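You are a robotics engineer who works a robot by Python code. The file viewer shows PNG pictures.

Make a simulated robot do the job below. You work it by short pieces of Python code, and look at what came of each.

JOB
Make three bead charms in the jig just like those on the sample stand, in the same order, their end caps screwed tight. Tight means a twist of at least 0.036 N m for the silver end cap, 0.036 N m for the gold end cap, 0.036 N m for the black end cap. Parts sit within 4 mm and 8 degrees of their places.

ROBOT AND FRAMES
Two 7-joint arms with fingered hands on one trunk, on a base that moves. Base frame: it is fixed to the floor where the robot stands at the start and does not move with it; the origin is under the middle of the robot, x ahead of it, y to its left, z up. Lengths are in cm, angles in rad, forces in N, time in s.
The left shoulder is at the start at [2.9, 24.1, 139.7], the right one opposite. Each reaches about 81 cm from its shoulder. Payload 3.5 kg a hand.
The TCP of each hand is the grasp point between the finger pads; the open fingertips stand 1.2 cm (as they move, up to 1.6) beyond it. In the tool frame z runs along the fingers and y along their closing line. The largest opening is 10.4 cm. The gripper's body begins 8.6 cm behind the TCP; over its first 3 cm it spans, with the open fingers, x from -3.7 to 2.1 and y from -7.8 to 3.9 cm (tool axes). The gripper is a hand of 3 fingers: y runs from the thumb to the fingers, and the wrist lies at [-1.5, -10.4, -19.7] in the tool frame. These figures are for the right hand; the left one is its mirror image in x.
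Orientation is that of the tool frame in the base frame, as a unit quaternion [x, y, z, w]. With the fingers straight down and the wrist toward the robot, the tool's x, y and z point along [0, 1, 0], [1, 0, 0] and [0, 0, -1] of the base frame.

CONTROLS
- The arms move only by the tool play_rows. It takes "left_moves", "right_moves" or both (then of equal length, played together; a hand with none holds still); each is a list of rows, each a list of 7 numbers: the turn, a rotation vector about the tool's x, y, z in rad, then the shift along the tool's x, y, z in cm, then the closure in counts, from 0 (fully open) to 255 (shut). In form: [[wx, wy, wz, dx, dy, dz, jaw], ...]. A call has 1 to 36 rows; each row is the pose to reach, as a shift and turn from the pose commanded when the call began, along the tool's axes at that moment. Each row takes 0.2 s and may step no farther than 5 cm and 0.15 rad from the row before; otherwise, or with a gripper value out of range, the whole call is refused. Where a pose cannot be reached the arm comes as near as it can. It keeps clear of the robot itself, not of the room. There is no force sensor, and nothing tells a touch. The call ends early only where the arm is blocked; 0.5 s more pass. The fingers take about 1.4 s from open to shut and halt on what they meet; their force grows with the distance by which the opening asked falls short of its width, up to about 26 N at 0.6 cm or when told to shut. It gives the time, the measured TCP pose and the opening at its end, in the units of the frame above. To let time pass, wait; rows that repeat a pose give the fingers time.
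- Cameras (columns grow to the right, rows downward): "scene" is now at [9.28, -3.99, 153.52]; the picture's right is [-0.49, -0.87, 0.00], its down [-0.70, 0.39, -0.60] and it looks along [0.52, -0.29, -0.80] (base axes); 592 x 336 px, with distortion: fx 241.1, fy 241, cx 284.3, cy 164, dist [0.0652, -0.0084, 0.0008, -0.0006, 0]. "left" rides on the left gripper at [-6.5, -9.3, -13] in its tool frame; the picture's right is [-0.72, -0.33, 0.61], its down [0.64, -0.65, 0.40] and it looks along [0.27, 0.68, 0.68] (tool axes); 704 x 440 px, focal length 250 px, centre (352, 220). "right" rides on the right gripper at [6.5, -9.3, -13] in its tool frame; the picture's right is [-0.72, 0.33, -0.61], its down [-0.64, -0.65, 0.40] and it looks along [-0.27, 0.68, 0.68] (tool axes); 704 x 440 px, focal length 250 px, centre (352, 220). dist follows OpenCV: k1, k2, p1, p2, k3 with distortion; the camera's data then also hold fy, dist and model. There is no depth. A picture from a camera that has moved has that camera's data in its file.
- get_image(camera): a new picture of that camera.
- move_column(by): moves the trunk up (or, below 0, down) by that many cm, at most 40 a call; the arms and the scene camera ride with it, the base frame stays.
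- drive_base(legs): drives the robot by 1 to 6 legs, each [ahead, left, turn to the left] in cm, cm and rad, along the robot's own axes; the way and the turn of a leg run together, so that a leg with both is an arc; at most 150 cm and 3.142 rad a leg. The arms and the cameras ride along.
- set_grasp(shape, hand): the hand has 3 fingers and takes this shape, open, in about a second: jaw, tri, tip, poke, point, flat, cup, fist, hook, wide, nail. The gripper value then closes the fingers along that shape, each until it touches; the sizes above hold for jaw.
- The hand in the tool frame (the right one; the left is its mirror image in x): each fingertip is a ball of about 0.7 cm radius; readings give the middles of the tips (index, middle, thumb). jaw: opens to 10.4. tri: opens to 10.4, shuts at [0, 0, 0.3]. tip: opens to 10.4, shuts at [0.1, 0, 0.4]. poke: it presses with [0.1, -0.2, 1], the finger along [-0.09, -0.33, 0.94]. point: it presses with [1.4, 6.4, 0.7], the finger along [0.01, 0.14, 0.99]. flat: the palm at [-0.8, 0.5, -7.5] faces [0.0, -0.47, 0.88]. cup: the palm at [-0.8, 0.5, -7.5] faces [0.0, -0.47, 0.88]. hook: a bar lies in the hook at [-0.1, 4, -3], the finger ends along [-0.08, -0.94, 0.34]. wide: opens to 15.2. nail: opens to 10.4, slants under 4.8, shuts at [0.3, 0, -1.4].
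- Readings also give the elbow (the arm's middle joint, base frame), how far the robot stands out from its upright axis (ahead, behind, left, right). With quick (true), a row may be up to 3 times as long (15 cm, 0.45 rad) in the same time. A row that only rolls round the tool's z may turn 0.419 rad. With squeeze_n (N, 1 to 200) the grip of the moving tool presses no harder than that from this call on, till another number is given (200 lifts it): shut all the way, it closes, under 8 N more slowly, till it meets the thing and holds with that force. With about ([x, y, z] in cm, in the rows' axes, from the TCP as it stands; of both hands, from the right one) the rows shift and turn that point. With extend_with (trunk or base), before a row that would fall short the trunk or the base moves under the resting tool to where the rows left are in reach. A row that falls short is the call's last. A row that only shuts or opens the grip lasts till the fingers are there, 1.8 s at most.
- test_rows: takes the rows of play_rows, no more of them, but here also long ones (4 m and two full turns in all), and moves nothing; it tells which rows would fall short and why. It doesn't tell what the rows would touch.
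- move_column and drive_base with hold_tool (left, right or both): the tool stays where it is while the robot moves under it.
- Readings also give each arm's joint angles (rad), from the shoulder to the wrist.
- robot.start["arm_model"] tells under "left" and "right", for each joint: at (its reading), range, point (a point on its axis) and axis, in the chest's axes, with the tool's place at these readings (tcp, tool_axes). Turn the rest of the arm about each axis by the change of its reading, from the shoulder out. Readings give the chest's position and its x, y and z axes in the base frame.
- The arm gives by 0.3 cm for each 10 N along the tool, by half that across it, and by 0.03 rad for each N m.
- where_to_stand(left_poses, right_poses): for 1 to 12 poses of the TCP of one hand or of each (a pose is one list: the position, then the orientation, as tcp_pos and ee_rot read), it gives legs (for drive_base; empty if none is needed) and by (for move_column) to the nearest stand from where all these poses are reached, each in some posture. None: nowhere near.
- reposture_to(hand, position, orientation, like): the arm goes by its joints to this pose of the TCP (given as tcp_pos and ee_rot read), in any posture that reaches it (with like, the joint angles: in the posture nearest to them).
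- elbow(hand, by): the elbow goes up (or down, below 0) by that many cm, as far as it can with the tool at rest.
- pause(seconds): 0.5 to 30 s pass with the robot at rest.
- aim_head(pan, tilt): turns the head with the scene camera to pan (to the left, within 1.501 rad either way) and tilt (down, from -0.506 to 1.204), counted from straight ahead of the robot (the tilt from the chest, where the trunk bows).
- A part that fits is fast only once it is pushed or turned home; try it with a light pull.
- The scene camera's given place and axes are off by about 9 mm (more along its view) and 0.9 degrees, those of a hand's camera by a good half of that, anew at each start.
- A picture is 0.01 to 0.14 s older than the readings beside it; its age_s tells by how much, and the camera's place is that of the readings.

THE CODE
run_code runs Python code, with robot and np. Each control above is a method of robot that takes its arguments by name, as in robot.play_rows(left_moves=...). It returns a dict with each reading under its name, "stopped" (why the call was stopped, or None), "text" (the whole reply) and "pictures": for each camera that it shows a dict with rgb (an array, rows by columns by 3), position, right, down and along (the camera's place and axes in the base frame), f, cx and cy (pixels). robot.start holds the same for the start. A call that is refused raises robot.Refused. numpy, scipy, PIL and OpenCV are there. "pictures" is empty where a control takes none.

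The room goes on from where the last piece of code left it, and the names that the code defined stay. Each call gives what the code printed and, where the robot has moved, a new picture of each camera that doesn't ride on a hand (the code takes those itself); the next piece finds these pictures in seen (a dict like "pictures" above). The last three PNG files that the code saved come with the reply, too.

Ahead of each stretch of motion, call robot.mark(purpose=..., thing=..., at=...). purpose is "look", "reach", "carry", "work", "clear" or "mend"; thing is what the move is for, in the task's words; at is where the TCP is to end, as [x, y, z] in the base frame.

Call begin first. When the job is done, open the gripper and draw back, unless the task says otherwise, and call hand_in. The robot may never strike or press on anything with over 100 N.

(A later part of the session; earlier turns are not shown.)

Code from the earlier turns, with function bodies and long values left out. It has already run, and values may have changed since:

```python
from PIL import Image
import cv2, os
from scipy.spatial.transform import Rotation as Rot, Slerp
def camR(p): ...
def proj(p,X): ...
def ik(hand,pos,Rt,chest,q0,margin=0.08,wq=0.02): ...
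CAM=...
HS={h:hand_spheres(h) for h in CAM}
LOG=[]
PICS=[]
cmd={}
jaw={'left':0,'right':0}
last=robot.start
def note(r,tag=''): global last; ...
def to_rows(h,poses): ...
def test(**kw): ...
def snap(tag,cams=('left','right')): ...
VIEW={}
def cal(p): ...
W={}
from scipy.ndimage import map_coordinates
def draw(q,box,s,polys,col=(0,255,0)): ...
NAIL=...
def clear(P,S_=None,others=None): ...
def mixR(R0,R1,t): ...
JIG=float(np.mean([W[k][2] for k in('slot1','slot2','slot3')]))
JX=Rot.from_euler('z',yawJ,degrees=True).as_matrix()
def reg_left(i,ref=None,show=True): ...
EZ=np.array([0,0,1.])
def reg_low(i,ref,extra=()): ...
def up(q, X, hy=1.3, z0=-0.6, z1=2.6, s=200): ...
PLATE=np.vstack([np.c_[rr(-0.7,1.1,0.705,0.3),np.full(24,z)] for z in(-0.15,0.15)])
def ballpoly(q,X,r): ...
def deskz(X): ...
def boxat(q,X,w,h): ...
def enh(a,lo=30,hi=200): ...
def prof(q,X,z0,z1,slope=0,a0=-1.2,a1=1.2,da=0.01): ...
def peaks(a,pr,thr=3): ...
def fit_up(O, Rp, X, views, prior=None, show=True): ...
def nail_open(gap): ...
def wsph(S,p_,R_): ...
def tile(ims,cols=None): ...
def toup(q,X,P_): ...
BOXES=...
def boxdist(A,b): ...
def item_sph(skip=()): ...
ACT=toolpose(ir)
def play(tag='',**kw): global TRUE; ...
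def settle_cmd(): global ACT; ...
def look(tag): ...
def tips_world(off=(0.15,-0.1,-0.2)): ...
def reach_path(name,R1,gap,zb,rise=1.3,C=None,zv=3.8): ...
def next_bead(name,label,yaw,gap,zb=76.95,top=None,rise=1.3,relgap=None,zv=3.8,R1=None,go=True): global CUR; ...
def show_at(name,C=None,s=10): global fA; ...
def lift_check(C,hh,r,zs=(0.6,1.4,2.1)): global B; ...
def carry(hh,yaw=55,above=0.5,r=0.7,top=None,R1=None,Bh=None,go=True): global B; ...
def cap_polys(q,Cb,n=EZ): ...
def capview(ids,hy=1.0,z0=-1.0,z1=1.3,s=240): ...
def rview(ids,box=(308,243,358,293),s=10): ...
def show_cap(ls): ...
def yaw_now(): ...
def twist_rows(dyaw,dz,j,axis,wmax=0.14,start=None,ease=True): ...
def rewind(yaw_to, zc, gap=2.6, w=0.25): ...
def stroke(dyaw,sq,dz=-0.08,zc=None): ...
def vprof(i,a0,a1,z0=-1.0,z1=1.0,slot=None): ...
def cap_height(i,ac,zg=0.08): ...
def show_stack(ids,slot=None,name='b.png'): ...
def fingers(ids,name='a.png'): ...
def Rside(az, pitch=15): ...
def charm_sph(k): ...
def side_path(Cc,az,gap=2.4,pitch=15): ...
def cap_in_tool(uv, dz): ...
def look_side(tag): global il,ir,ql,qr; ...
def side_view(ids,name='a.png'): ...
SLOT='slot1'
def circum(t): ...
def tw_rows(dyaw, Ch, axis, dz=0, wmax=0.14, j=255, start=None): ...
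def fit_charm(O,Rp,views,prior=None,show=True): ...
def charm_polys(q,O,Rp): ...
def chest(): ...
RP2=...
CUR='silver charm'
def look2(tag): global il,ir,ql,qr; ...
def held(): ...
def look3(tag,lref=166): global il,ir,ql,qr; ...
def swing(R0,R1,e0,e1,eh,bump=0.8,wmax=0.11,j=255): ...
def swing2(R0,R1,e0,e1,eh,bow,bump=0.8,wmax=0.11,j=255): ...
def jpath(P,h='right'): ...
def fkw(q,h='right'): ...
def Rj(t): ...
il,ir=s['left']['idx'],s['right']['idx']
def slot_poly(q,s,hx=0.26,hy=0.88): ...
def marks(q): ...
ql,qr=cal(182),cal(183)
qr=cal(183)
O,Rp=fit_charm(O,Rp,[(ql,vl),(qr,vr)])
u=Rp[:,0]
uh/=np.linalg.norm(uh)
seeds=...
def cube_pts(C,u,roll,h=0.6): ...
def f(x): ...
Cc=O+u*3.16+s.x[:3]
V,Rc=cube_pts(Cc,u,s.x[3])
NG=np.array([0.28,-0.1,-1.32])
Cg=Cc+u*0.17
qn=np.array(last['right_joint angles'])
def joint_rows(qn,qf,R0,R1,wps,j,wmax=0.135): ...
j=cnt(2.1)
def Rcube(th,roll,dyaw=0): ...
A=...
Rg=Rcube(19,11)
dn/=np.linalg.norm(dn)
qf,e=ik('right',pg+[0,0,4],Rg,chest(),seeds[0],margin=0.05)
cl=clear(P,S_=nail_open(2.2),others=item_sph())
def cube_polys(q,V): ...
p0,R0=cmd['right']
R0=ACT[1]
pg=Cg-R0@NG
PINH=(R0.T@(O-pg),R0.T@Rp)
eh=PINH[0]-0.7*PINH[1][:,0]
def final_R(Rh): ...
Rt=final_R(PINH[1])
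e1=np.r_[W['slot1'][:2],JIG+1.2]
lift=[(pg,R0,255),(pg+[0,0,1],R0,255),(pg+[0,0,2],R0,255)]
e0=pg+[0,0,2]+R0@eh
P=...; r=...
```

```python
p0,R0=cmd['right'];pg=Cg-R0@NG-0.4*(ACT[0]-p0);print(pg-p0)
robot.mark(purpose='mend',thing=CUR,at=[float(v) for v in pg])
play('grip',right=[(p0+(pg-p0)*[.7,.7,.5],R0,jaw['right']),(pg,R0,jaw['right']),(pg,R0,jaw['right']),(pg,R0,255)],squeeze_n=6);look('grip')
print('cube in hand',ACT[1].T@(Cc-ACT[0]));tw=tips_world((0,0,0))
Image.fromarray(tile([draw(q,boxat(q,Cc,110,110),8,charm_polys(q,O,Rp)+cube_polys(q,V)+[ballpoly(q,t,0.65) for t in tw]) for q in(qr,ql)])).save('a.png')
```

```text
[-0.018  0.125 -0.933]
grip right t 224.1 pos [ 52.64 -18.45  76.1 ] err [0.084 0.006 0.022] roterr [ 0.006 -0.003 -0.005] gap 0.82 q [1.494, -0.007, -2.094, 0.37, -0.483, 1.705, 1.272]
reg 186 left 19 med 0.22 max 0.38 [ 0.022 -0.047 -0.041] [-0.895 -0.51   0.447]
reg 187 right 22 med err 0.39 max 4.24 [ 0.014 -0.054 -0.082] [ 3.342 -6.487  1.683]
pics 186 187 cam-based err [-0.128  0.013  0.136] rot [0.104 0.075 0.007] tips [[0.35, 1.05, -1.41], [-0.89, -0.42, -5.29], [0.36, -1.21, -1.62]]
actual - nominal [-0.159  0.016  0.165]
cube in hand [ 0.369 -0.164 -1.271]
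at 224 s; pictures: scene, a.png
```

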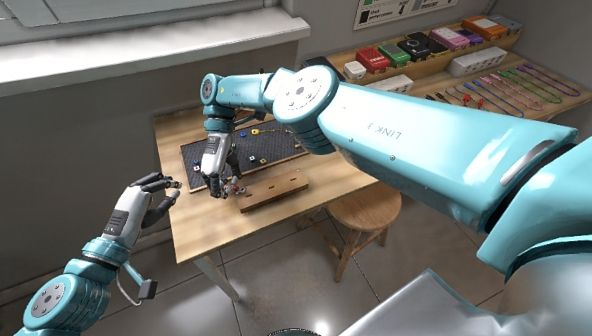

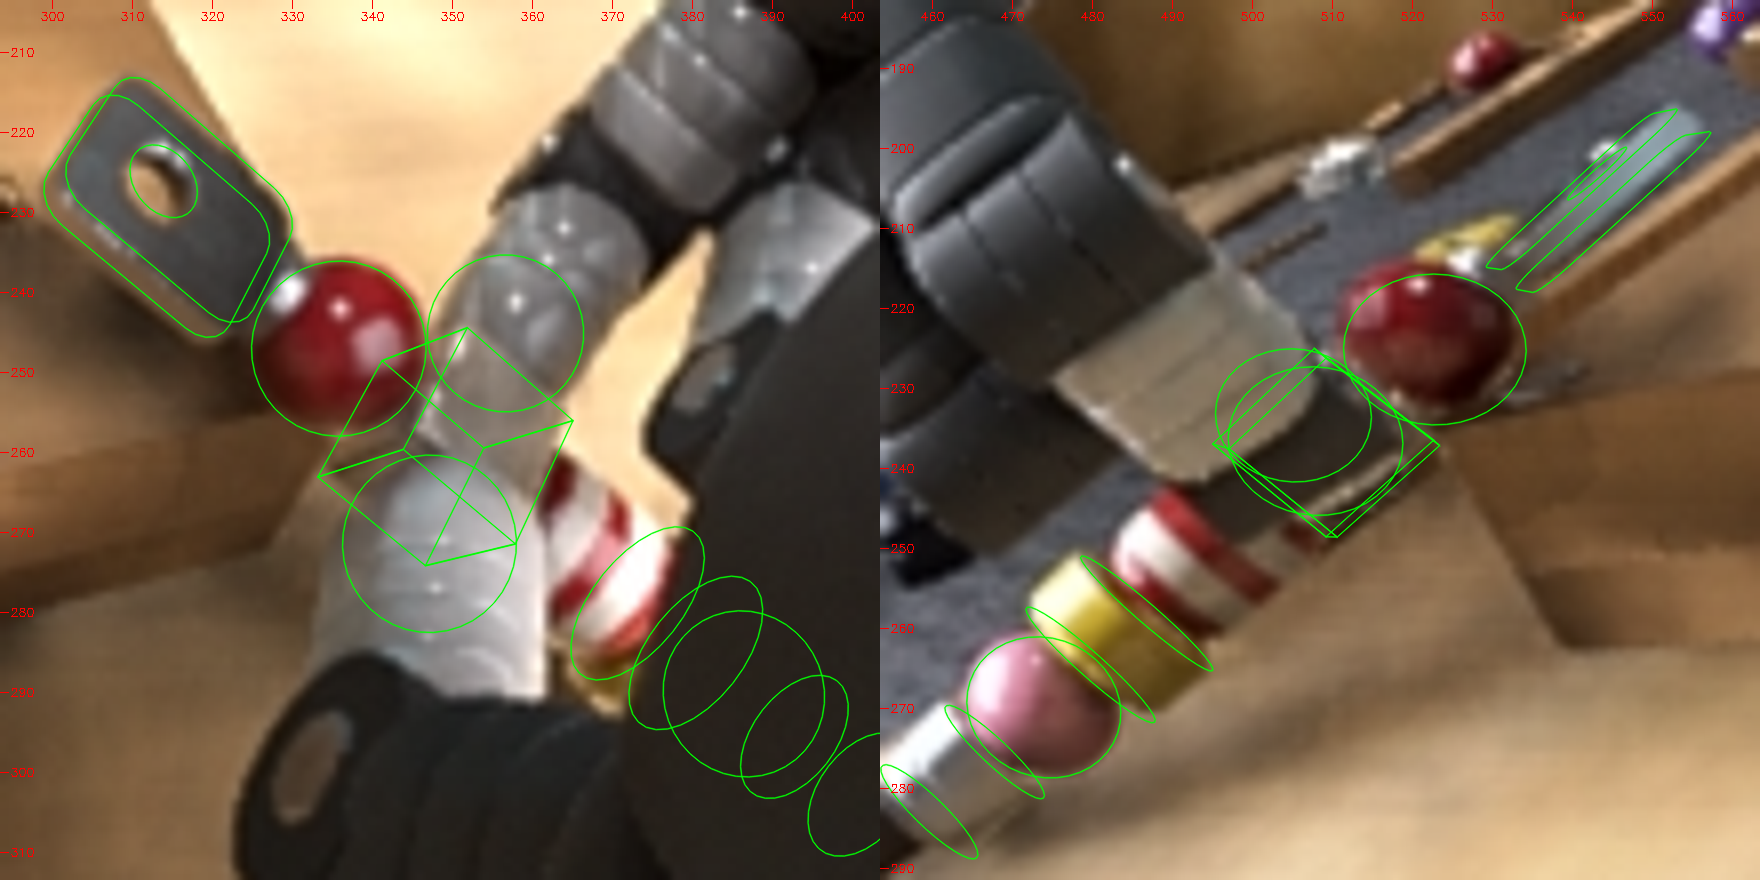

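```python
p0,R0=cmd['right'];i0=ir;PINH=(ACT[1].T@(O-ACT[0]),ACT[1].T@Rp)
P=[(p0+[0,0,z_]-uh*h_,R0,255) for z_,h_ in((0.3,0),(0.9,0.05),(1.6,0.15),(2.0,0.2))]
robot.mark(purpose='mend',thing=CUR,at=[float(v) for v in P[-1][0]]);play('lift',right=P);look('lift')
O,Rp=held();u=Rp[:,0]
Image.fromarray(tile([draw(q,boxat(q,O+u*3.5,120,120),8,charm_polys(q,O,Rp)) for q in(qr,ql)])).save('a.png')
```

```text
lift right t 225.3 pos [ 52.53 -18.6   78.14] err [ 0.128 -0.015  0.059] roterr [ 0.004 -0.005 -0.005] gap 0.69 q [1.569, 0.075, -2.084, 0.565, -0.478, 1.642, 1.337]
reg 188 left 18 med 0.16 max 0.99 [ 0.016 -0.001 -0.013] [-0.184 -0.106 -0.469]
reg 189 right 30 med err 0.4 max 3.6 [ 0.04  -0.105 -0.011] [ 2.663 -6.712  2.313]
pics 188 189 cam-based err [-0.045  0.046  0.078] rot [-0.034 -0.117 -0.087] tips [[0.42, 0.98, -1.27], [-0.88, -0.27, -5.89], [0.38, -1.34, -1.53]]
actual - nominal [-0.077  0.049  0.111]
at 225 s; pictures: scene, a.png
```

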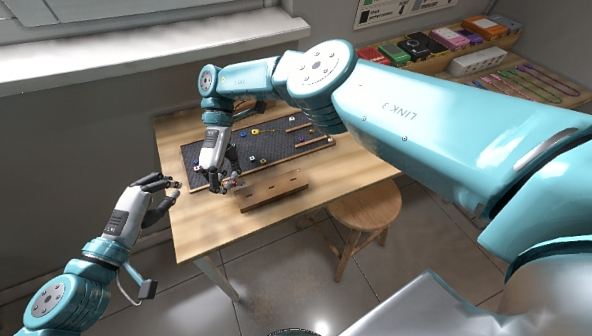

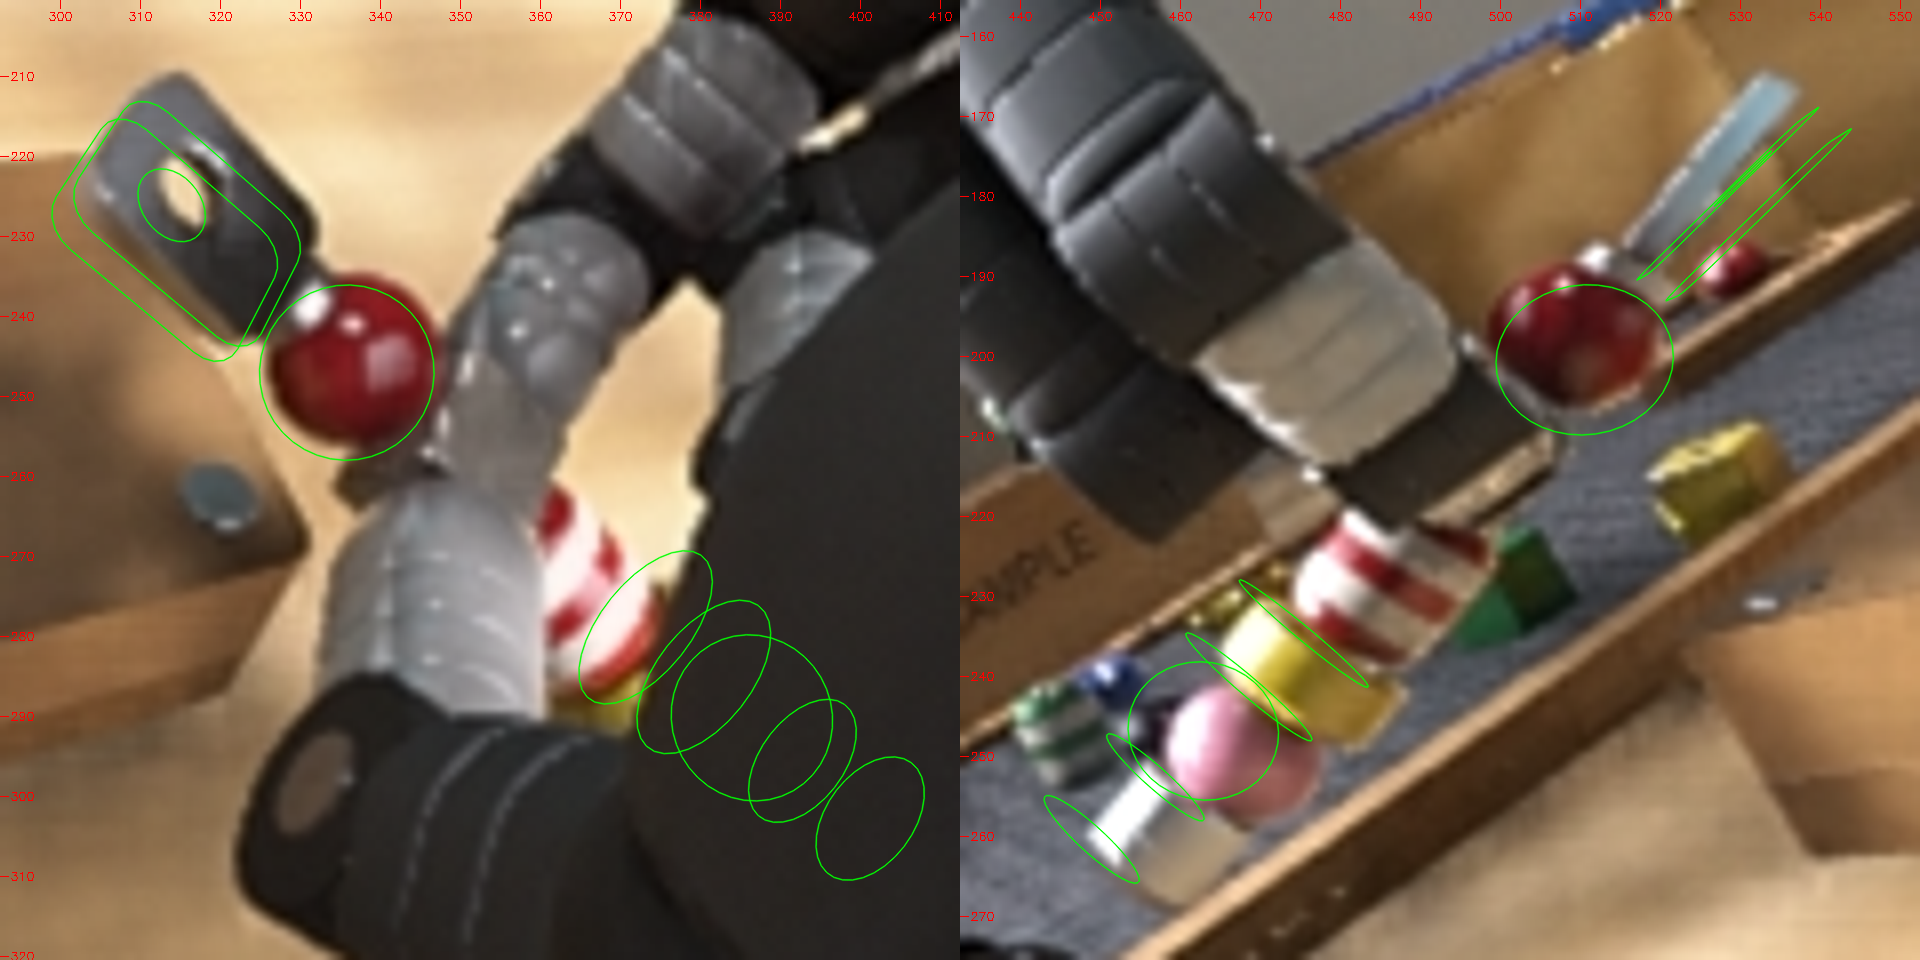

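```python
vl=dict(pts=[(1.94,(509.3,197.3)),(6.7,(467.8,249.5)),(7.8,(458.7,259.7))],edge=[(533.3,164),(537.3,166.8),(525,173.5),(516,185),(529,178),(520,190.5)])
vr=dict(eye=(317.3,223.7),pts=[(1.94,(337.3,245.5))],edge=[(314.5,209.5),(322,216),(332,228),(308,214),(301.8,224),(310,236),(321,243.5)])
O,Rp=fit_charm(O,Rp,[(ql,vl),(qr,vr)]);u=Rp[:,0];PH1=(ACT[1].T@(O-ACT[0]),ACT[1].T@Rp);print(PINH[0],PINH[1].T);print(PH1[0],PH1[1].T,'cube',PH1[0]+PH1[1][:,0]*3.16)
Image.fromarray(tile([draw(q,boxat(q,O+u*3.5,120,120),8,charm_polys(q,O,Rp)) for q in(qr,ql)])).save('a.png')
Rh=mixR(PINH[1],PH1[1],0.5);ch=PH1[0]+PH1[1][:,0]*3.16;eh=ch-3.86*Rh[:,0];Rt=final_R(Rh);print(Rt[:,2])
p0,R0=cmd['right'];e0=p0+R0@eh;e1=np.r_[W['slot1'][:2],JIG+0.8]
P=swing2(R0,Rt,e0,e1,eh,[0,0,0.15],bump=0.7,wmax=0.115);print(len(P),clear(P,S_=nail_open(1.2)))
print('cap z',[round(float((a[0]+a[1]@(PH1[0]+PH1[1][:,0]*8.3))[2]),1) for a in P]);r=test(right=P+[(P[-1][0]-[0,0,2.2],Rt,255)])
A=wsph(nail_open(1.2),P[-1][0]-[0,0,2.2],Rt);print('seated clearance',(A[:,2]-A[:,3]-deskz(A)).min(),'cam',A[50],((A[:,:3]-W['slot2'])@JX)[50])
```

```text
fit cost 11.9 sd [0.015 0.019 0.014] [1.618 0.322 1.361] dil [ 0.073 -0.07 ]
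[ 3.516 -0.068 -1.346] [[-1.    -0.005  0.028]
 [-0.003  0.997  0.077]
 [-0.028  0.077 -0.997]]
[ 3.561 -0.091 -1.746] [[-0.989  0.005  0.145]
 [-0.     0.999 -0.032]
 [-0.145 -0.031 -0.989]] cube [ 0.434 -0.077 -1.288]
[ 0.993 -0.076  0.087]
21 [[ 2.6  3.1  3.8  4.4  5.   5.6  6.2  4.4  4.7  4.9  5.1  5.2  5.2  5.2  5.1  5.   4.8  4.6  3.8  3.8  3.5]
 [ 5.5  5.7  5.9  6.1  6.3  6.6  6.9  7.2  7.5  7.9  8.2  8.6  8.9  9.2  9.5  9.7  9.8  9.9 10.  10.  10.1]]
cap z [77.3, 78.0, 79.0, 80.0, 81.0, 81.9, 82.9, 83.8, 84.6, 85.3, 86.0, 86.5, 87.0, 87.3, 87.6, 87.7, 87.7, 87.6, 87.4, 87.2, 87.1]
every row is in reach
right fingertips at the last pose, as now bent (base frame): [[49.3, -20.5, 79.9], [44.6, -21.4, 80.8], [48.9, -22.7, 80.0]]
Traceback (most recent call last):
  File "code194", line 9, in <module>
    A=wsph(nail_open(1.2),P[-1][0]-[0,0,2.2],Rt);print('seated clearance',(A[:,2]-A[:,3]-deskz(A)).min(),'cam',A[50],((A[:,:3]-W['slot2'])@JX)[50])
                                                                                                               ~^^^^
IndexError: index 50 is out of bounds for axis 0 with size 50
at 225 s; pictures: scene, a.png
```

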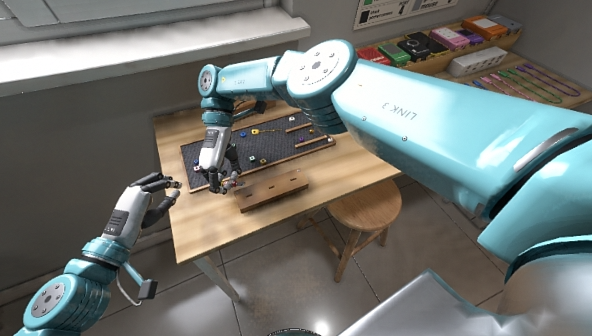

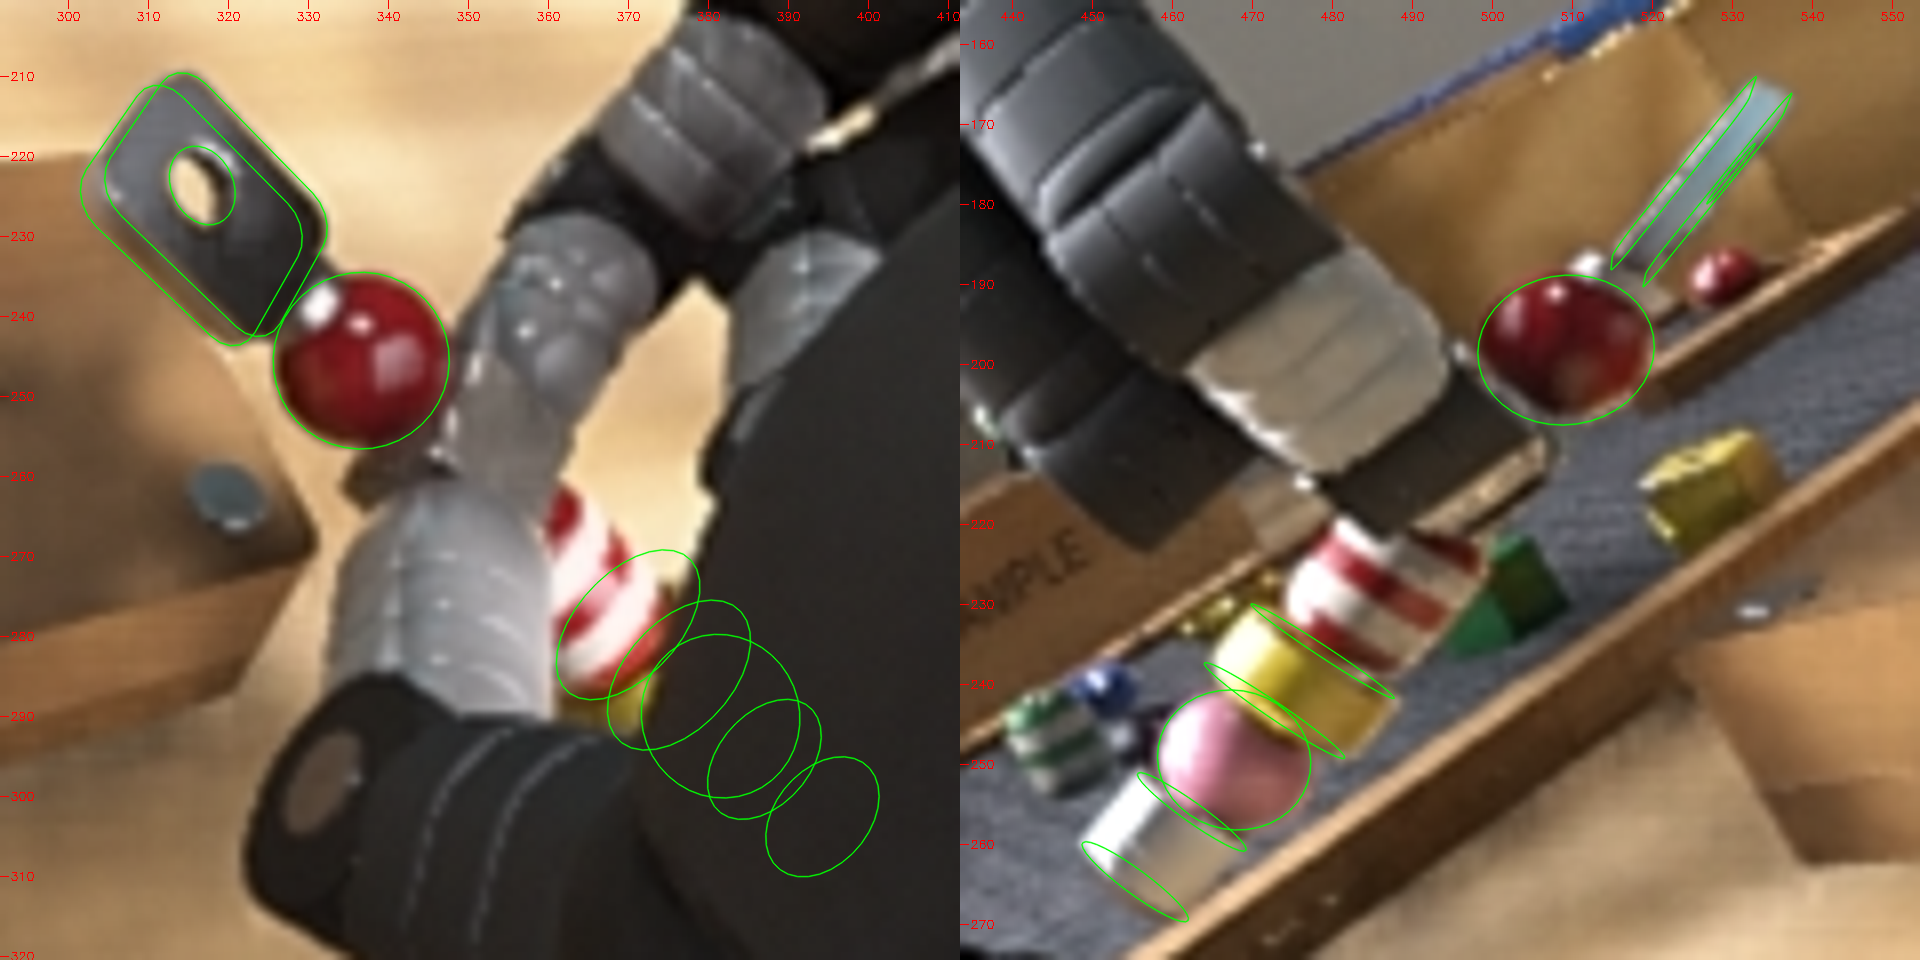

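```python
for a in P[-6:]+[(P[-1][0]-[0,0,2.2],Rt,255)]:
    c_=a[0]+a[1]@CAM['right']['p'];print(((c_-W['slot2'])@JX)[0].round(1),c_[2].round(1),end=' | ')
robot.mark(purpose='mend',thing=CUR,at=[float(v) for v in P[-1][0]]);play('swing',right=P)
s=snap('over');il,ir=s['left']['idx'],s['right']['idx'];print(il,ir,last['right_fingertips']);reg_left(il);ql=cal(il)
Image.fromarray(draw(ql,(480,60,660,240),6,marks(ql))).save('a.png');Image.fromarray(s['right']['rgb']).resize((1408,880),Image.BICUBIC).save('b.png')
```

```text
-8.8 81.7 | -9.6 80.0 | -10.2 78.3 | -10.7 76.6 | -10.9 75.4 | -11.0 74.9 | -11.0 72.7 | swing right t 230.1 pos [ 50.39 -21.34  82.59] err [-0.056  0.184  0.035] roterr [ 0.003 -0.005 -0.001] gap 0.67 q [1.162, 0.771, -2.142, 2.066, -1.276, -1.244, 0.52]
190 191 [[0.4, 0.82, -1.46], [-0.88, -0.27, -5.89], [0.18, -1.31, -1.51]]
reg 190 left 23 med 0.15 max 1.92 [0.002 0.022 0.016] [ 0.3    0.278 -0.198]
at 230 s; pictures: scene, a.png, b.png
```

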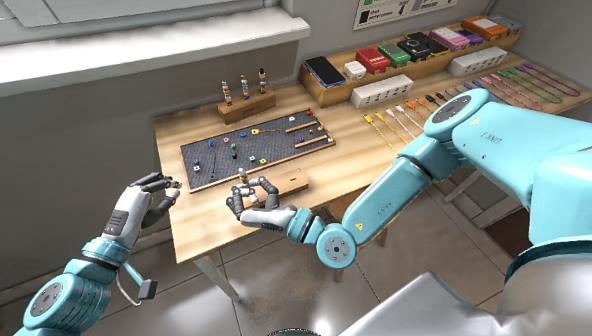

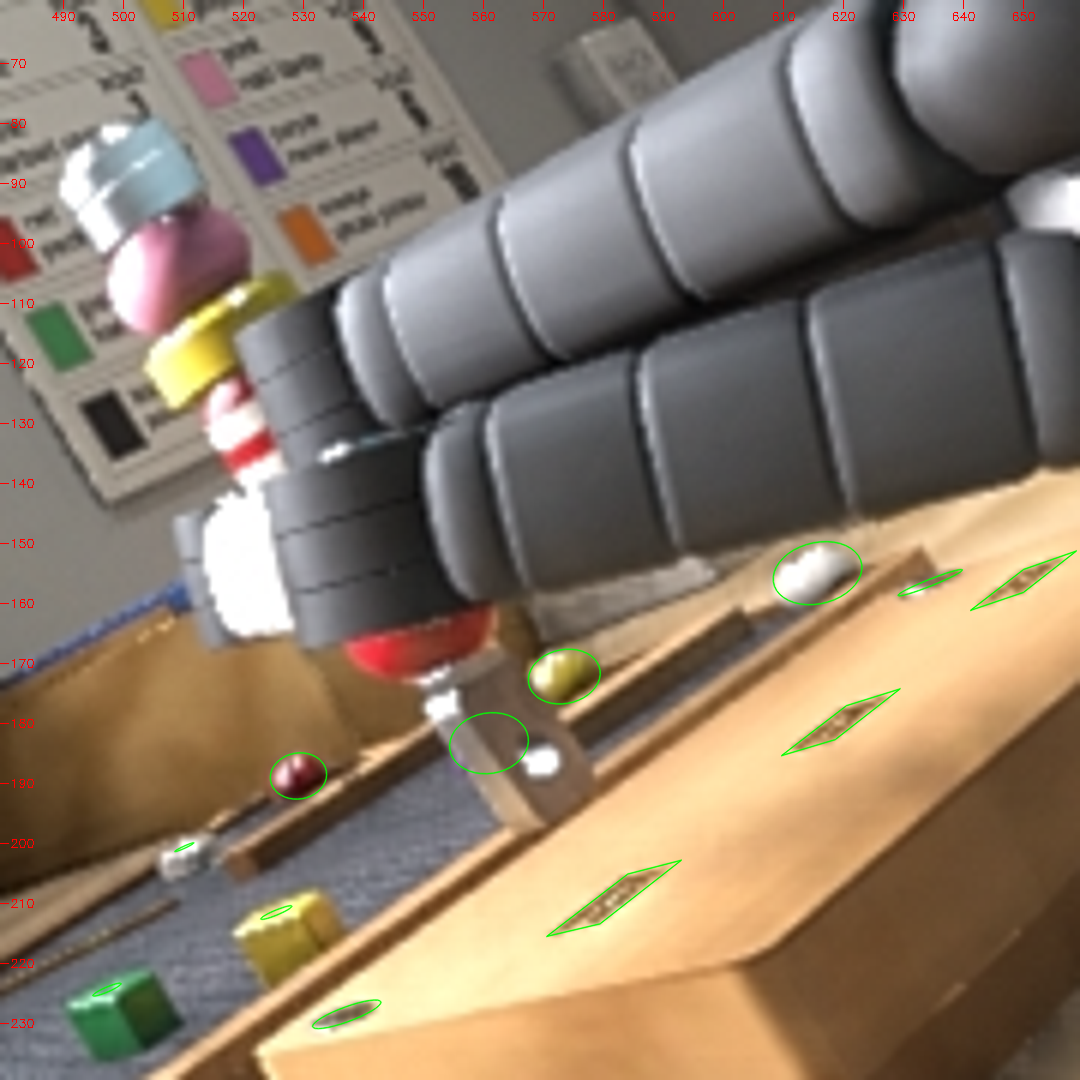

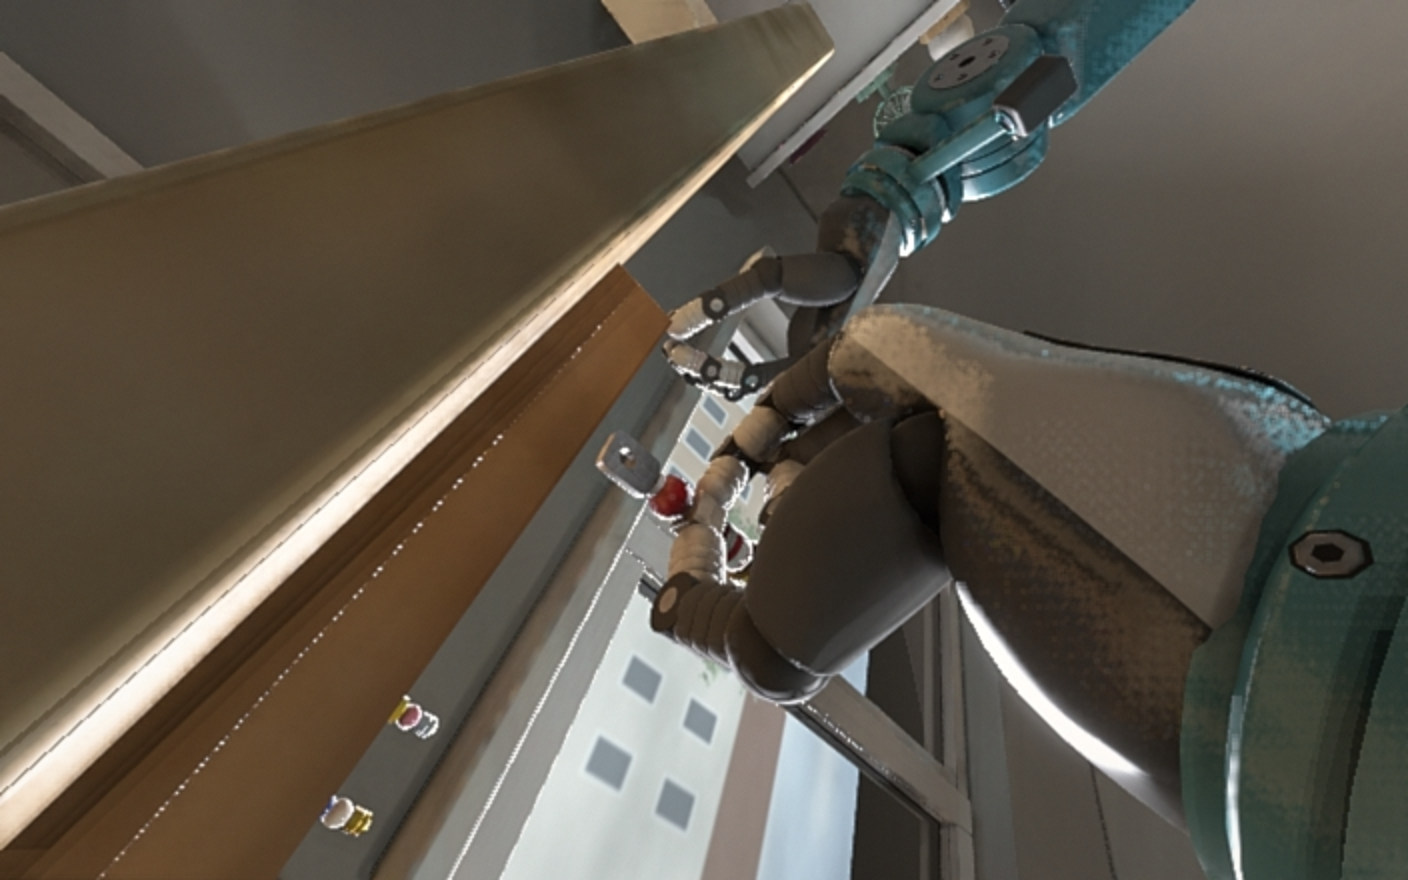

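```python
print([(p['idx'],p['tag'],np.round(cal(p['idx'])['position'],1).tolist()) for p in PICS[18:70] if p['cam']=='right'])
Xc=W['slot2']+JX@np.array([-2.4,8.5,0]);print(Xc)
ims=[enh(up(cal(i),Xc,hy=1.2,z0=-2.4,z1=0.6,s=200),0,220) for i in(21,61,191,183)]
Image.fromarray(tile(ims)).save('a.png')
qr=cal(ir);X=W['slot1'].copy()
Image.fromarray(np.hstack([enh(up(ql,X,hy=1.5,z0=-0.6,z1=4.2,s=200),20,240),enh(up(qr,X,hy=1.5,z0=-0.6,z1=4.2,s=200),10,180)])).save('b.png')
```

```text
[(19, 'pin_over', [34.9, -27.6, 79.6]), (21, 'pin_over2', [34.9, -27.6, 79.6]), (23, 'pin_near', [34.2, -26.4, 77.8]), (25, 'pin_enter', [34.1, -25.9, 77.0]), (27, 'pin_enter2', [33.5, -24.3, 76.7]), (29, 'fallen', [55.3, -30.7, 95.0]), (31, 'atrod', [55.7, -31.1, 91.4]), (33, 'lifted', [55.8, -31.0, 94.0]), (35, 'laid', [54.5, -31.0, 91.7]), (37, 'laid2', [54.5, -31.1, 91.6]), (39, 'atplate', [57.2, -30.7, 92.0]), (41, 'gripW', [57.1, -30.8, 93.5]), (43, 'overrod', [54.2, -27.6, 93.4]), (45, 'atrod', [54.0, -27.7, 92.0]), (47, 'shut', [54.0, -27.7, 92.0]), (49, 'lifted', [54.0, -27.7, 96.0]), (51, 'hover', [33.6, -23.1, 80.9]), (53, 'near', [33.4, -22.9, 79.3]), (55, 'near2', [33.3, -23.0, 79.1]), (57, 'enter', [33.3, -22.9, 78.9]), (59, 'enter2', [33.3, -22.8, 78.7]), (61, 'ease', [33.2, -22.9, 79.0]), (63, 'tap', [33.3, -22.7, 78.6]), (65, 'seat', [33.2, -23.0, 77.5]), (67, 'home', [33.3, -22.8, 77.3]), (69, 'overred', [49.8, -26.6, 97.3])]
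[ 47.106 -18.284  77.353]
at 230 s; pictures: a.png, b.png
```

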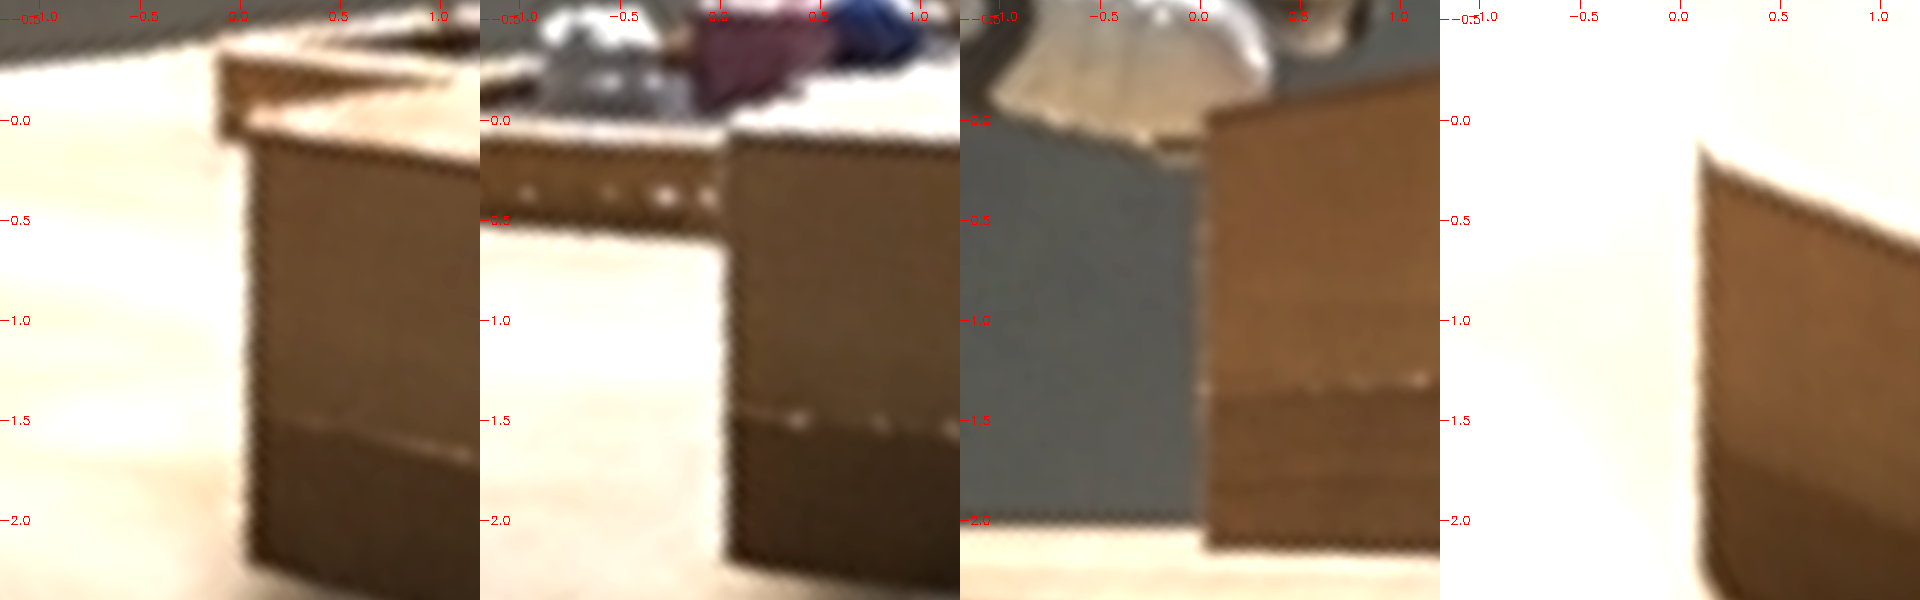

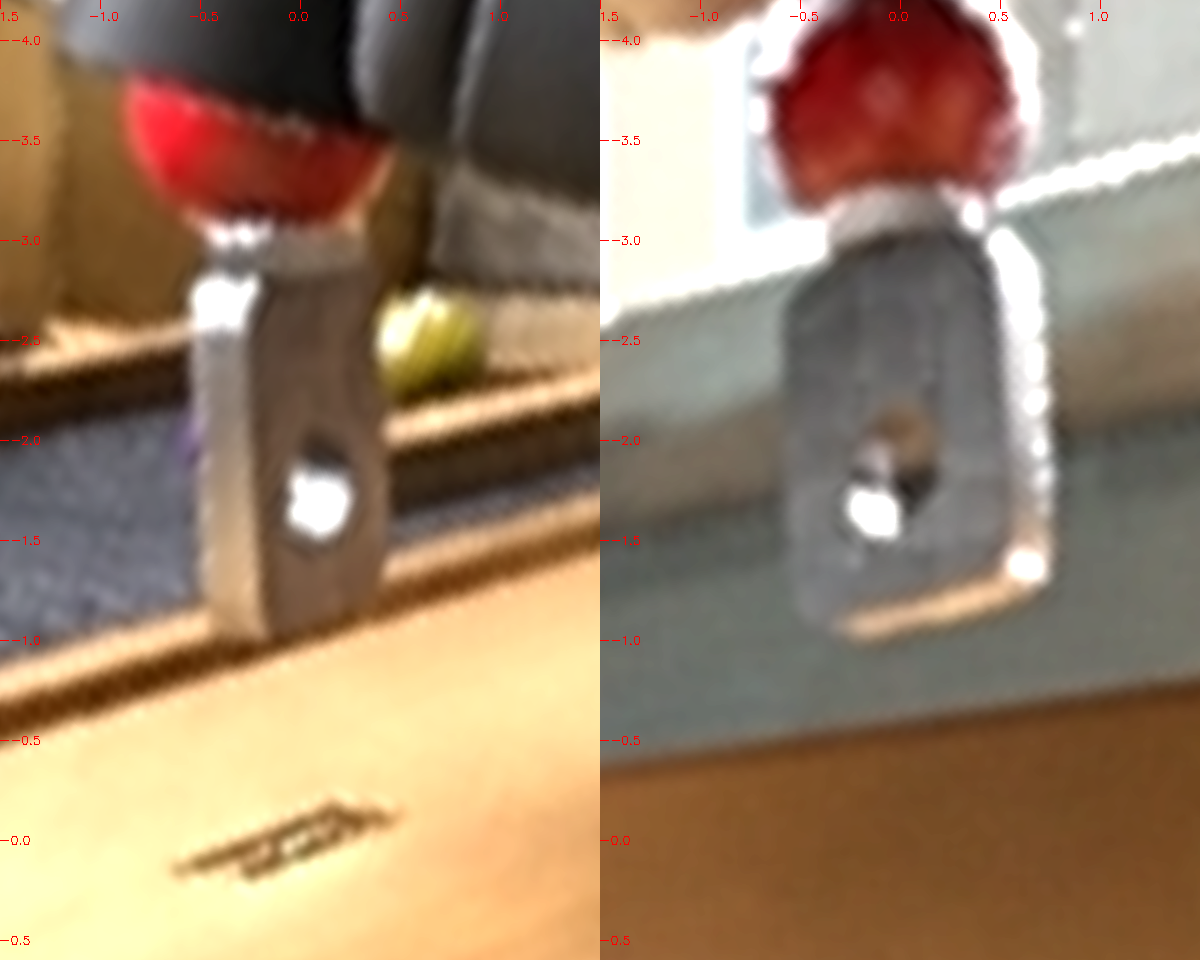

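```python
Xc=W['slot2']+JX@np.array([-2.5,8.5,0])
def edge_a(q,X_,z0,z1,a0,a1,slope=0):
    a,pr=prof(q,X_,z0,z1,slope,a0,a1,0.005);g=np.linalg.norm(pr[6:]-pr[:-6],axis=1);k=g.argmax();w=np.clip(g-g[k]*0.5,0,None)*(abs(np.arange(len(g))-k)<20);return float((w*a[3:-3]).sum()/w.sum())
for i in(21,23,25,27,53,55,57,61,65,67,191): print(i,round(edge_a(cal(i),Xc,-1.3,-0.3,-0.3,0.3),3),end='; ')
def hedge(q,Y,z0=-0.25,z1=0.25):
    # height of the jig's top front edge, seen on the jig's front plane at jig-y Y
    zs=np.arange(z0,z1,0.005);ys=np.linspace(Y-0.4,Y+0.4,21);Pp=W['slot2']+np.array([[JX@np.array([-2.5,y_,z_]) for y_ in ys] for z_ in zs]).reshape(-1,3);uv=proj(q,Pp)
    pr=np.stack([map_coordinates(q['rgb'][...,k].astype(float),[uv[:,1],uv[:,0]],order=3).reshape(len(zs),-1).mean(1) for k in range(3)],1);g=np.linalg.norm(pr[6:]-pr[:-6],axis=1);k=g.argmax();w=np.clip(g-g[k]*0.5,0,None);return float((w*zs[3:-3]).sum()/w.sum())
print()
for i in(21,53,61,191): print(i,[round(hedge(cal(i),Y),3) for Y in(7.5,5,2,-1,-3)])
for nm,q in(('L',ql),('R',qr)):
    for z0,z1 in((1.3,1.6),(1.6,2.0),(2.05,2.5),(3.3,3.6)): print(nm,z0,z1,peaks(*prof(q,X,z0,z1,0,-1,1),thr=6))
```

```text
21 0.102; 23 0.094; 25 0.097; 27 0.063; 53 0.069; 55 0.071; 57 0.069; 61 0.064; 65 0.072; 67 0.072; 191 0.082; 
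21 [-0.01, -0.017, -0.017, -0.02, -0.021]
53 [-0.048, -0.048, -0.054, -0.052, -0.053]
61 [-0.031, -0.014, -0.033, -0.029, -0.027]
191 [0.178, 0.01, 0.02, 0.022, 0.024]
L 1.3 1.6 [(-0.6, 10), (-0.5, 52), (-0.22, 80), (-0.06, 22), (0.06, 25), (0.19, 35), (0.43, 28), (0.55, 9), (0.67, 7), (0.85, 7), (0.93, 7)]
L 1.6 2.0 [(-0.51, 46), (-0.44, 15), (-0.34, 9), (-0.24, 62), (-0.05, 102), (0.03, 23), (0.23, 69), (0.34, 9), (0.44, 38), (0.93, 7)]
L 2.05 2.5 [(-0.54, 80), (-0.46, 25), (-0.26, 46), (0.22, 8), (0.4, 54), (0.53, 21), (0.69, 15), (0.93, 20)]
L 3.3 3.6 [(-0.85, 26), (-0.47, 10), (0.07, 13), (0.38, 20), (0.46, 14), (0.76, 27), (0.85, 24)]
R 1.3 1.6 [(-0.56, 13), (-0.22, 20), (-0.02, 37), (0.18, 6), (0.54, 56), (0.74, 70)]
R 1.6 2.0 [(-0.57, 14), (-0.24, 48), (-0.12, 13), (-0.03, 76), (0.18, 22), (0.56, 24), (0.67, 39), (0.76, 78), (0.86, 6)]
R 2.05 2.5 [(-0.59, 22), (0.22, 10), (0.53, 61), (0.64, 34), (0.73, 100)]
R 3.3 3.6 [(-0.9, 20), (-0.79, 40), (-0.63, 71), (-0.08, 6), (0.17, 6), (0.42, 22), (0.6, 43), (0.7, 19), (0.77, 9), (0.89, 23)]
at 230 s; pictures: none, as the robot has not moved
```

```python
def plate_edges(q,O,Rp,X,win=0.1,rngs=((-0.35,0.2),(0.2,0.75))):
    sg=np.sign((q['position']-O)@Rp[:,2]);sy=np.sign((q['position']-O)@Rp[:,1]);ms=[]
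    for y_,s_ in((-sy,1),(sy,1),(sy,-1)):
        b=O+Rp[:,1]*0.705*y_+Rp[:,2]*0.15*sg*s_
        for l0,l1 in rngs:
            E=toup(q,X,[b+Rp[:,0]*l0,b+Rp[:,0]*l1]);ac=E[:,0].mean();sl=(E[1,0]-E[0,0])/(E[1,1]-E[0,1])
            a,pr=prof(q,X,E[0,1],E[1,1],sl,ac-win-0.06,ac+win+0.06,0.005);g=np.linalg.norm(pr[8:]-pr[:-8],axis=1);a=a[4:-4];k=(g*np.exp(-((a-ac)/win)**2/2)).argmax()
            while 0<k<len(g)-1 and max(g[k-1],g[k+1])>g[k]: k+=1 if g[k+1]>g[k-1] else -1
            if 0<k<len(g)-1 and g[k]>7: ms.append((('e',0.705*y_,s_),float(a[k]),float(E[:,1].mean()),0.012+0.25/g[k]))
    return ms
def plate_fit(O,Rp,X,qs,extra=None,prior=None,show=True,zb=None):
    for it in range(2):
        vs=[(q,plate_edges(q,O,Rp,X,win=0.1 if it==0 else 0.05)+(extra[k] if extra else [])) for k,q in enumerate(qs)];z0=O[2] if zb is None else JIG+zb+0.7
        O,Rp=fit_up(O,Rp,X,vs,prior=lambda o,R_:[(o[2]-z0)/0.01]+(list(prior(o,R_)) if prior else []),show=show and it==1)
    return O,Rp
def rep(O,Rp,slot):
    b=O-0.7*Rp[:,0];d=JX.T@(b-W[slot]);t=JX.T@Rp[:,0];n=JX.T@Rp[:,2];n=n*np.sign(n[0]);print('plate end rel slot',d.round(3),'lean x,y deg',np.degrees(t[:2]).round(1),'roll',np.degrees(np.arctan2(n[1],n[0])).round(1));return d
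def upd(q,X,polys,hy=1.3,z0=-0.5,z1=3.5,s=200,lo=20,hi=240):
    a=enh(up(q,X,hy=hy,z0=z0,z1=z1,s=s),lo,hi).copy()
    for Pp in polys:
        E=toup(q,X,Pp);cv2.polylines(a,[np.round(np.c_[(E[:,0]+hy)*s,(z1-E[:,1])*s]).astype(np.int32)],True,(0,255,0),1,cv2.LINE_AA)
    return a
def slotP(s,hx,hy,z=0): return np.array([W[s]+JX@np.array([a*hx,b*hy,z]) for a,b in((1,1),(1,-1),(-1,-1),(-1,1))])
for z0,z1 in((7.3,7.7),(8.5,8.9)): print(peaks(*prof(ql,X,z0,z1,0,-1.5,1),thr=15))
O=X+[0,0,1.82];Rp=RP2.copy();O,Rp=plate_fit(O,Rp,X,[ql,qr],zb=1.12);rep(O,Rp,'slot1')
V_=PLATE@Rp.T+O;ax_=np.array([O,O+Rp[:,0]*8.5])
Image.fromarray(np.hstack([upd(ql,X,[ax_],z1=9.7,s=95),upd(qr,X,[ax_],z1=9.7,s=95)])).save('a.png')
Image.fromarray(np.hstack([upd(q,X,[V_[:24],V_[24:],slotP('slot1',.26,.88)],s=240) for q in(ql,qr)])).save('b.png')
```

```text
[(-1.46, 105), (-1.35, 45), (-1.08, 109), (-0.36, 27), (-0.24, 39), (0.5, 19), (0.75, 29)]
[(-1.45, 72), (-1.35, 59), (-1.27, 31), (-1.03, 96), (-0.39, 30), (0.34, 17), (0.65, 18), (0.93, 26)]
cost 3.1 sd [0.011 0.013 0.01 ] [0.848 1.79  2.073] res [ 0.3  0.  -0.5 -0.5  0.4  0.4  0.3 -0.1  0.4  1.1 -0.5 -1.   0. ]
plate end rel slot [ 0.051 -0.106  1.124] lean x,y deg [0.6 4.9] roll 1.6
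at 230 s; pictures: a.png, b.png
```

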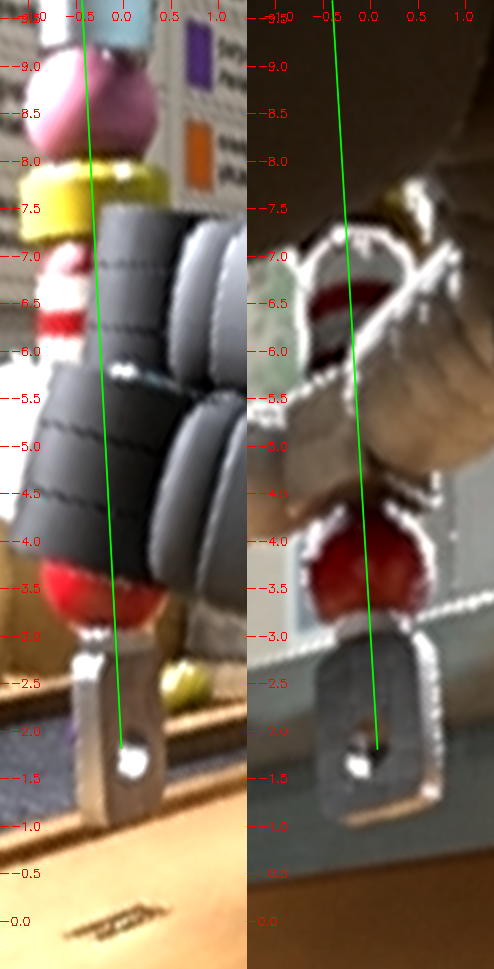

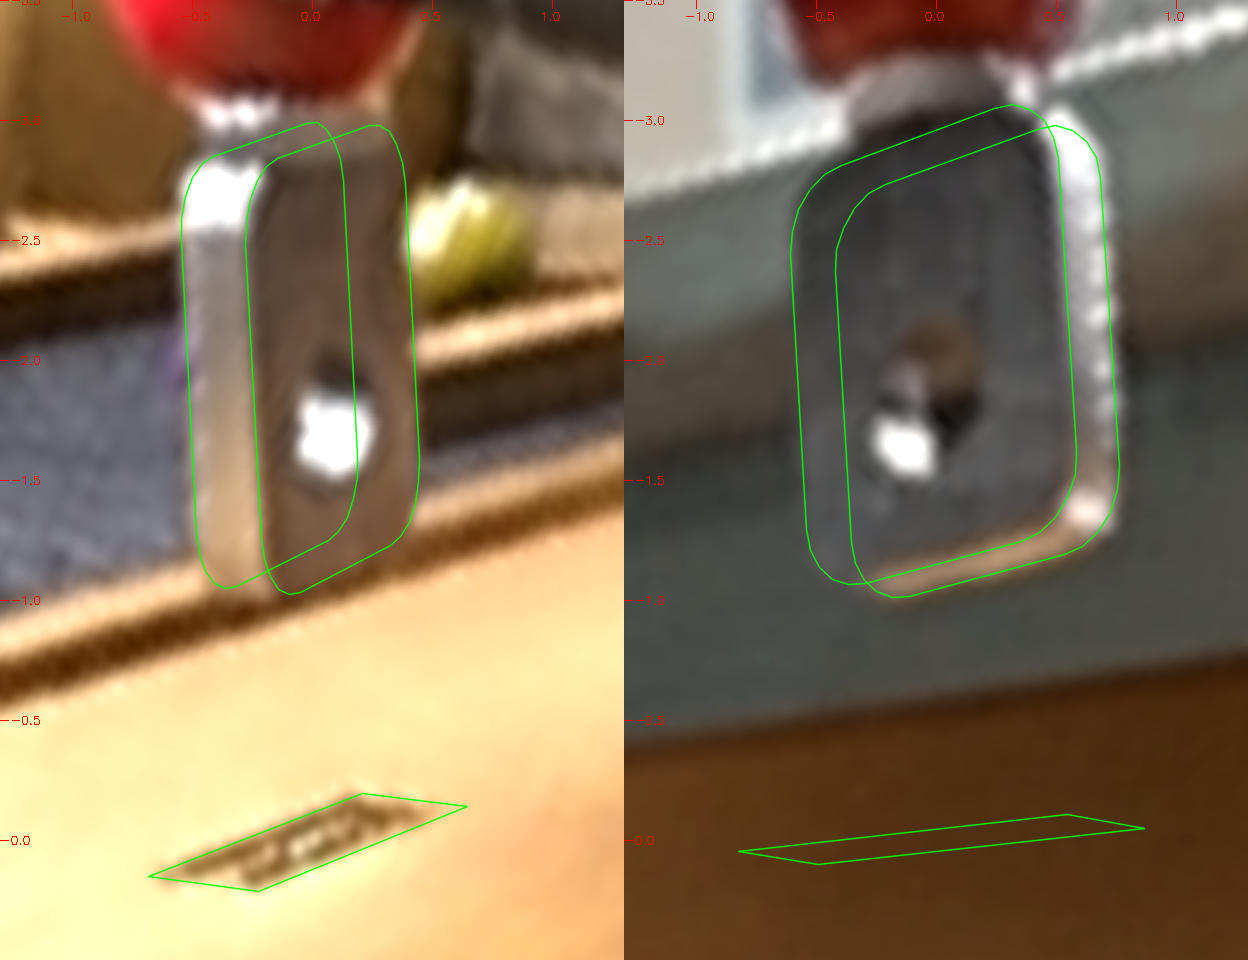

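```python
def aim(O,Rp,slot,dxy,h,lean,roll,pose=None):
    # hand pose that takes out the given lean (deg, jig x,y) and roll about the plate's end and puts that end at dxy,h
    p0,R0=cmd['right'] if pose is None else pose;b=O-0.7*Rp[:,0];dR=Rot.from_rotvec(JX@np.radians([lean[1],-lean[0],-roll])).as_matrix()
    bt=np.r_[W[slot][:2],JIG+h]+JX@np.r_[dxy,0];return bt+dR@(p0-b),dR@R0
def reg_corner(i,ac=0.085):
    # the low right camera: shift it so that the jig's corner and top edge lie as calibrated
    for it in range(2):
        q=cal(i);a=edge_a(q,Xc,-1.3,-0.3,-0.25,0.4);hs=[hedge(q,Y,-0.3,0.3) for Y in(5,2,-1)];v=(Xc-q['position'])*[1,1,0];v/=np.linalg.norm(v);ax=np.array([v[1],-v[0],0])
        d=-(a-ac)*ax-(np.median(hs)-0.01)*EZ;V_=VIEW.get(i,np.zeros(6)).copy();V_[:3]+=Rot.from_matrix(camR(PICS[i])).as_matrix().T@d;VIEW[i]=V_
        if it==0: print('corner',round(a,3),np.round(hs,3))
def look_plate(slot,tag,dz,low='corner'):
    global ql,qr,il,ir,O,Rp,X
    s=snap(tag);il,ir=s['left']['idx'],s['right']['idx'];reg_left(il)
    if low=='corner': reg_corner(ir)
    else: reg_low(ir,21)
    ql,qr=cal(il),cal(ir);X=W[slot].copy();print(il,ir,last['right_fingertips'])
def show_plate(z1=3.0):
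    V_=PLATE@Rp.T+O;Image.fromarray(np.vstack([np.hstack([upd(q,X,pp,s=240,z1=z1) for q in(ql,qr)]) for pp in([],[V_[:24],V_[24:],slotP(SLOT,.26,.8)])])).save('b.png')
p0,R0=cmd['right'];p1,R1=aim(O,Rp,'slot1',(-0.02,0),0.22,(0.7,3.0),1.6);print(p1-p0)
robot.mark(purpose='mend',thing=CUR,at=[float(v) for v in p1])
play('near',right=[(p0+(p1-p0)*t,mixR(R0,R1,min(1,t*1.3)),255) for t in(0.25,0.6,0.9,1)])
dR=R1@R0.T;O=p1+dR@(O-p0);Rp=dR@Rp
look_plate('slot1','near',0);O,Rp=plate_fit(O,Rp,X,[ql,qr]);rep(O,Rp,'slot1');show_plate()
for z0,z1 in((7.45,7.85),): print(peaks(*prof(ql,X,z0,z1,0,-1.5,1),thr=15))
```

```text
[-0.132 -0.128 -0.884]
near right t 231.2 pos [ 50.31 -21.57  81.76] err [-0.003  0.082  0.088] roterr [ 0.004 -0.     0.001] gap 0.68 q [1.114, 0.744, -2.126, 2.011, -1.318, -1.293, 0.576]
reg 192 left 21 med 0.1 max 1.56 [0.005 0.002 0.006] [-0.063  0.05  -0.045]
corner 0.08 [0.051 0.048 0.051]
192 193 [[0.4, 0.82, -1.46], [-0.88, -0.27, -5.89], [0.23, -1.27, -1.56]]
cost 2.5 sd [0.013 0.02  0.01 ] [1.023 2.416 2.479] res [ 0.1 -0.1 -0.1 -1.2 -0.  -0.3  1.3  0. ]
plate end rel slot [-0.189 -0.018  0.262] lean x,y deg [13.9 13.5] roll 8.2
[(-1.45, 85), (-1.35, 39), (-0.95, 16), (-0.68, 73), (-0.04, 25)]
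at 231 s; pictures: scene, b.png
```

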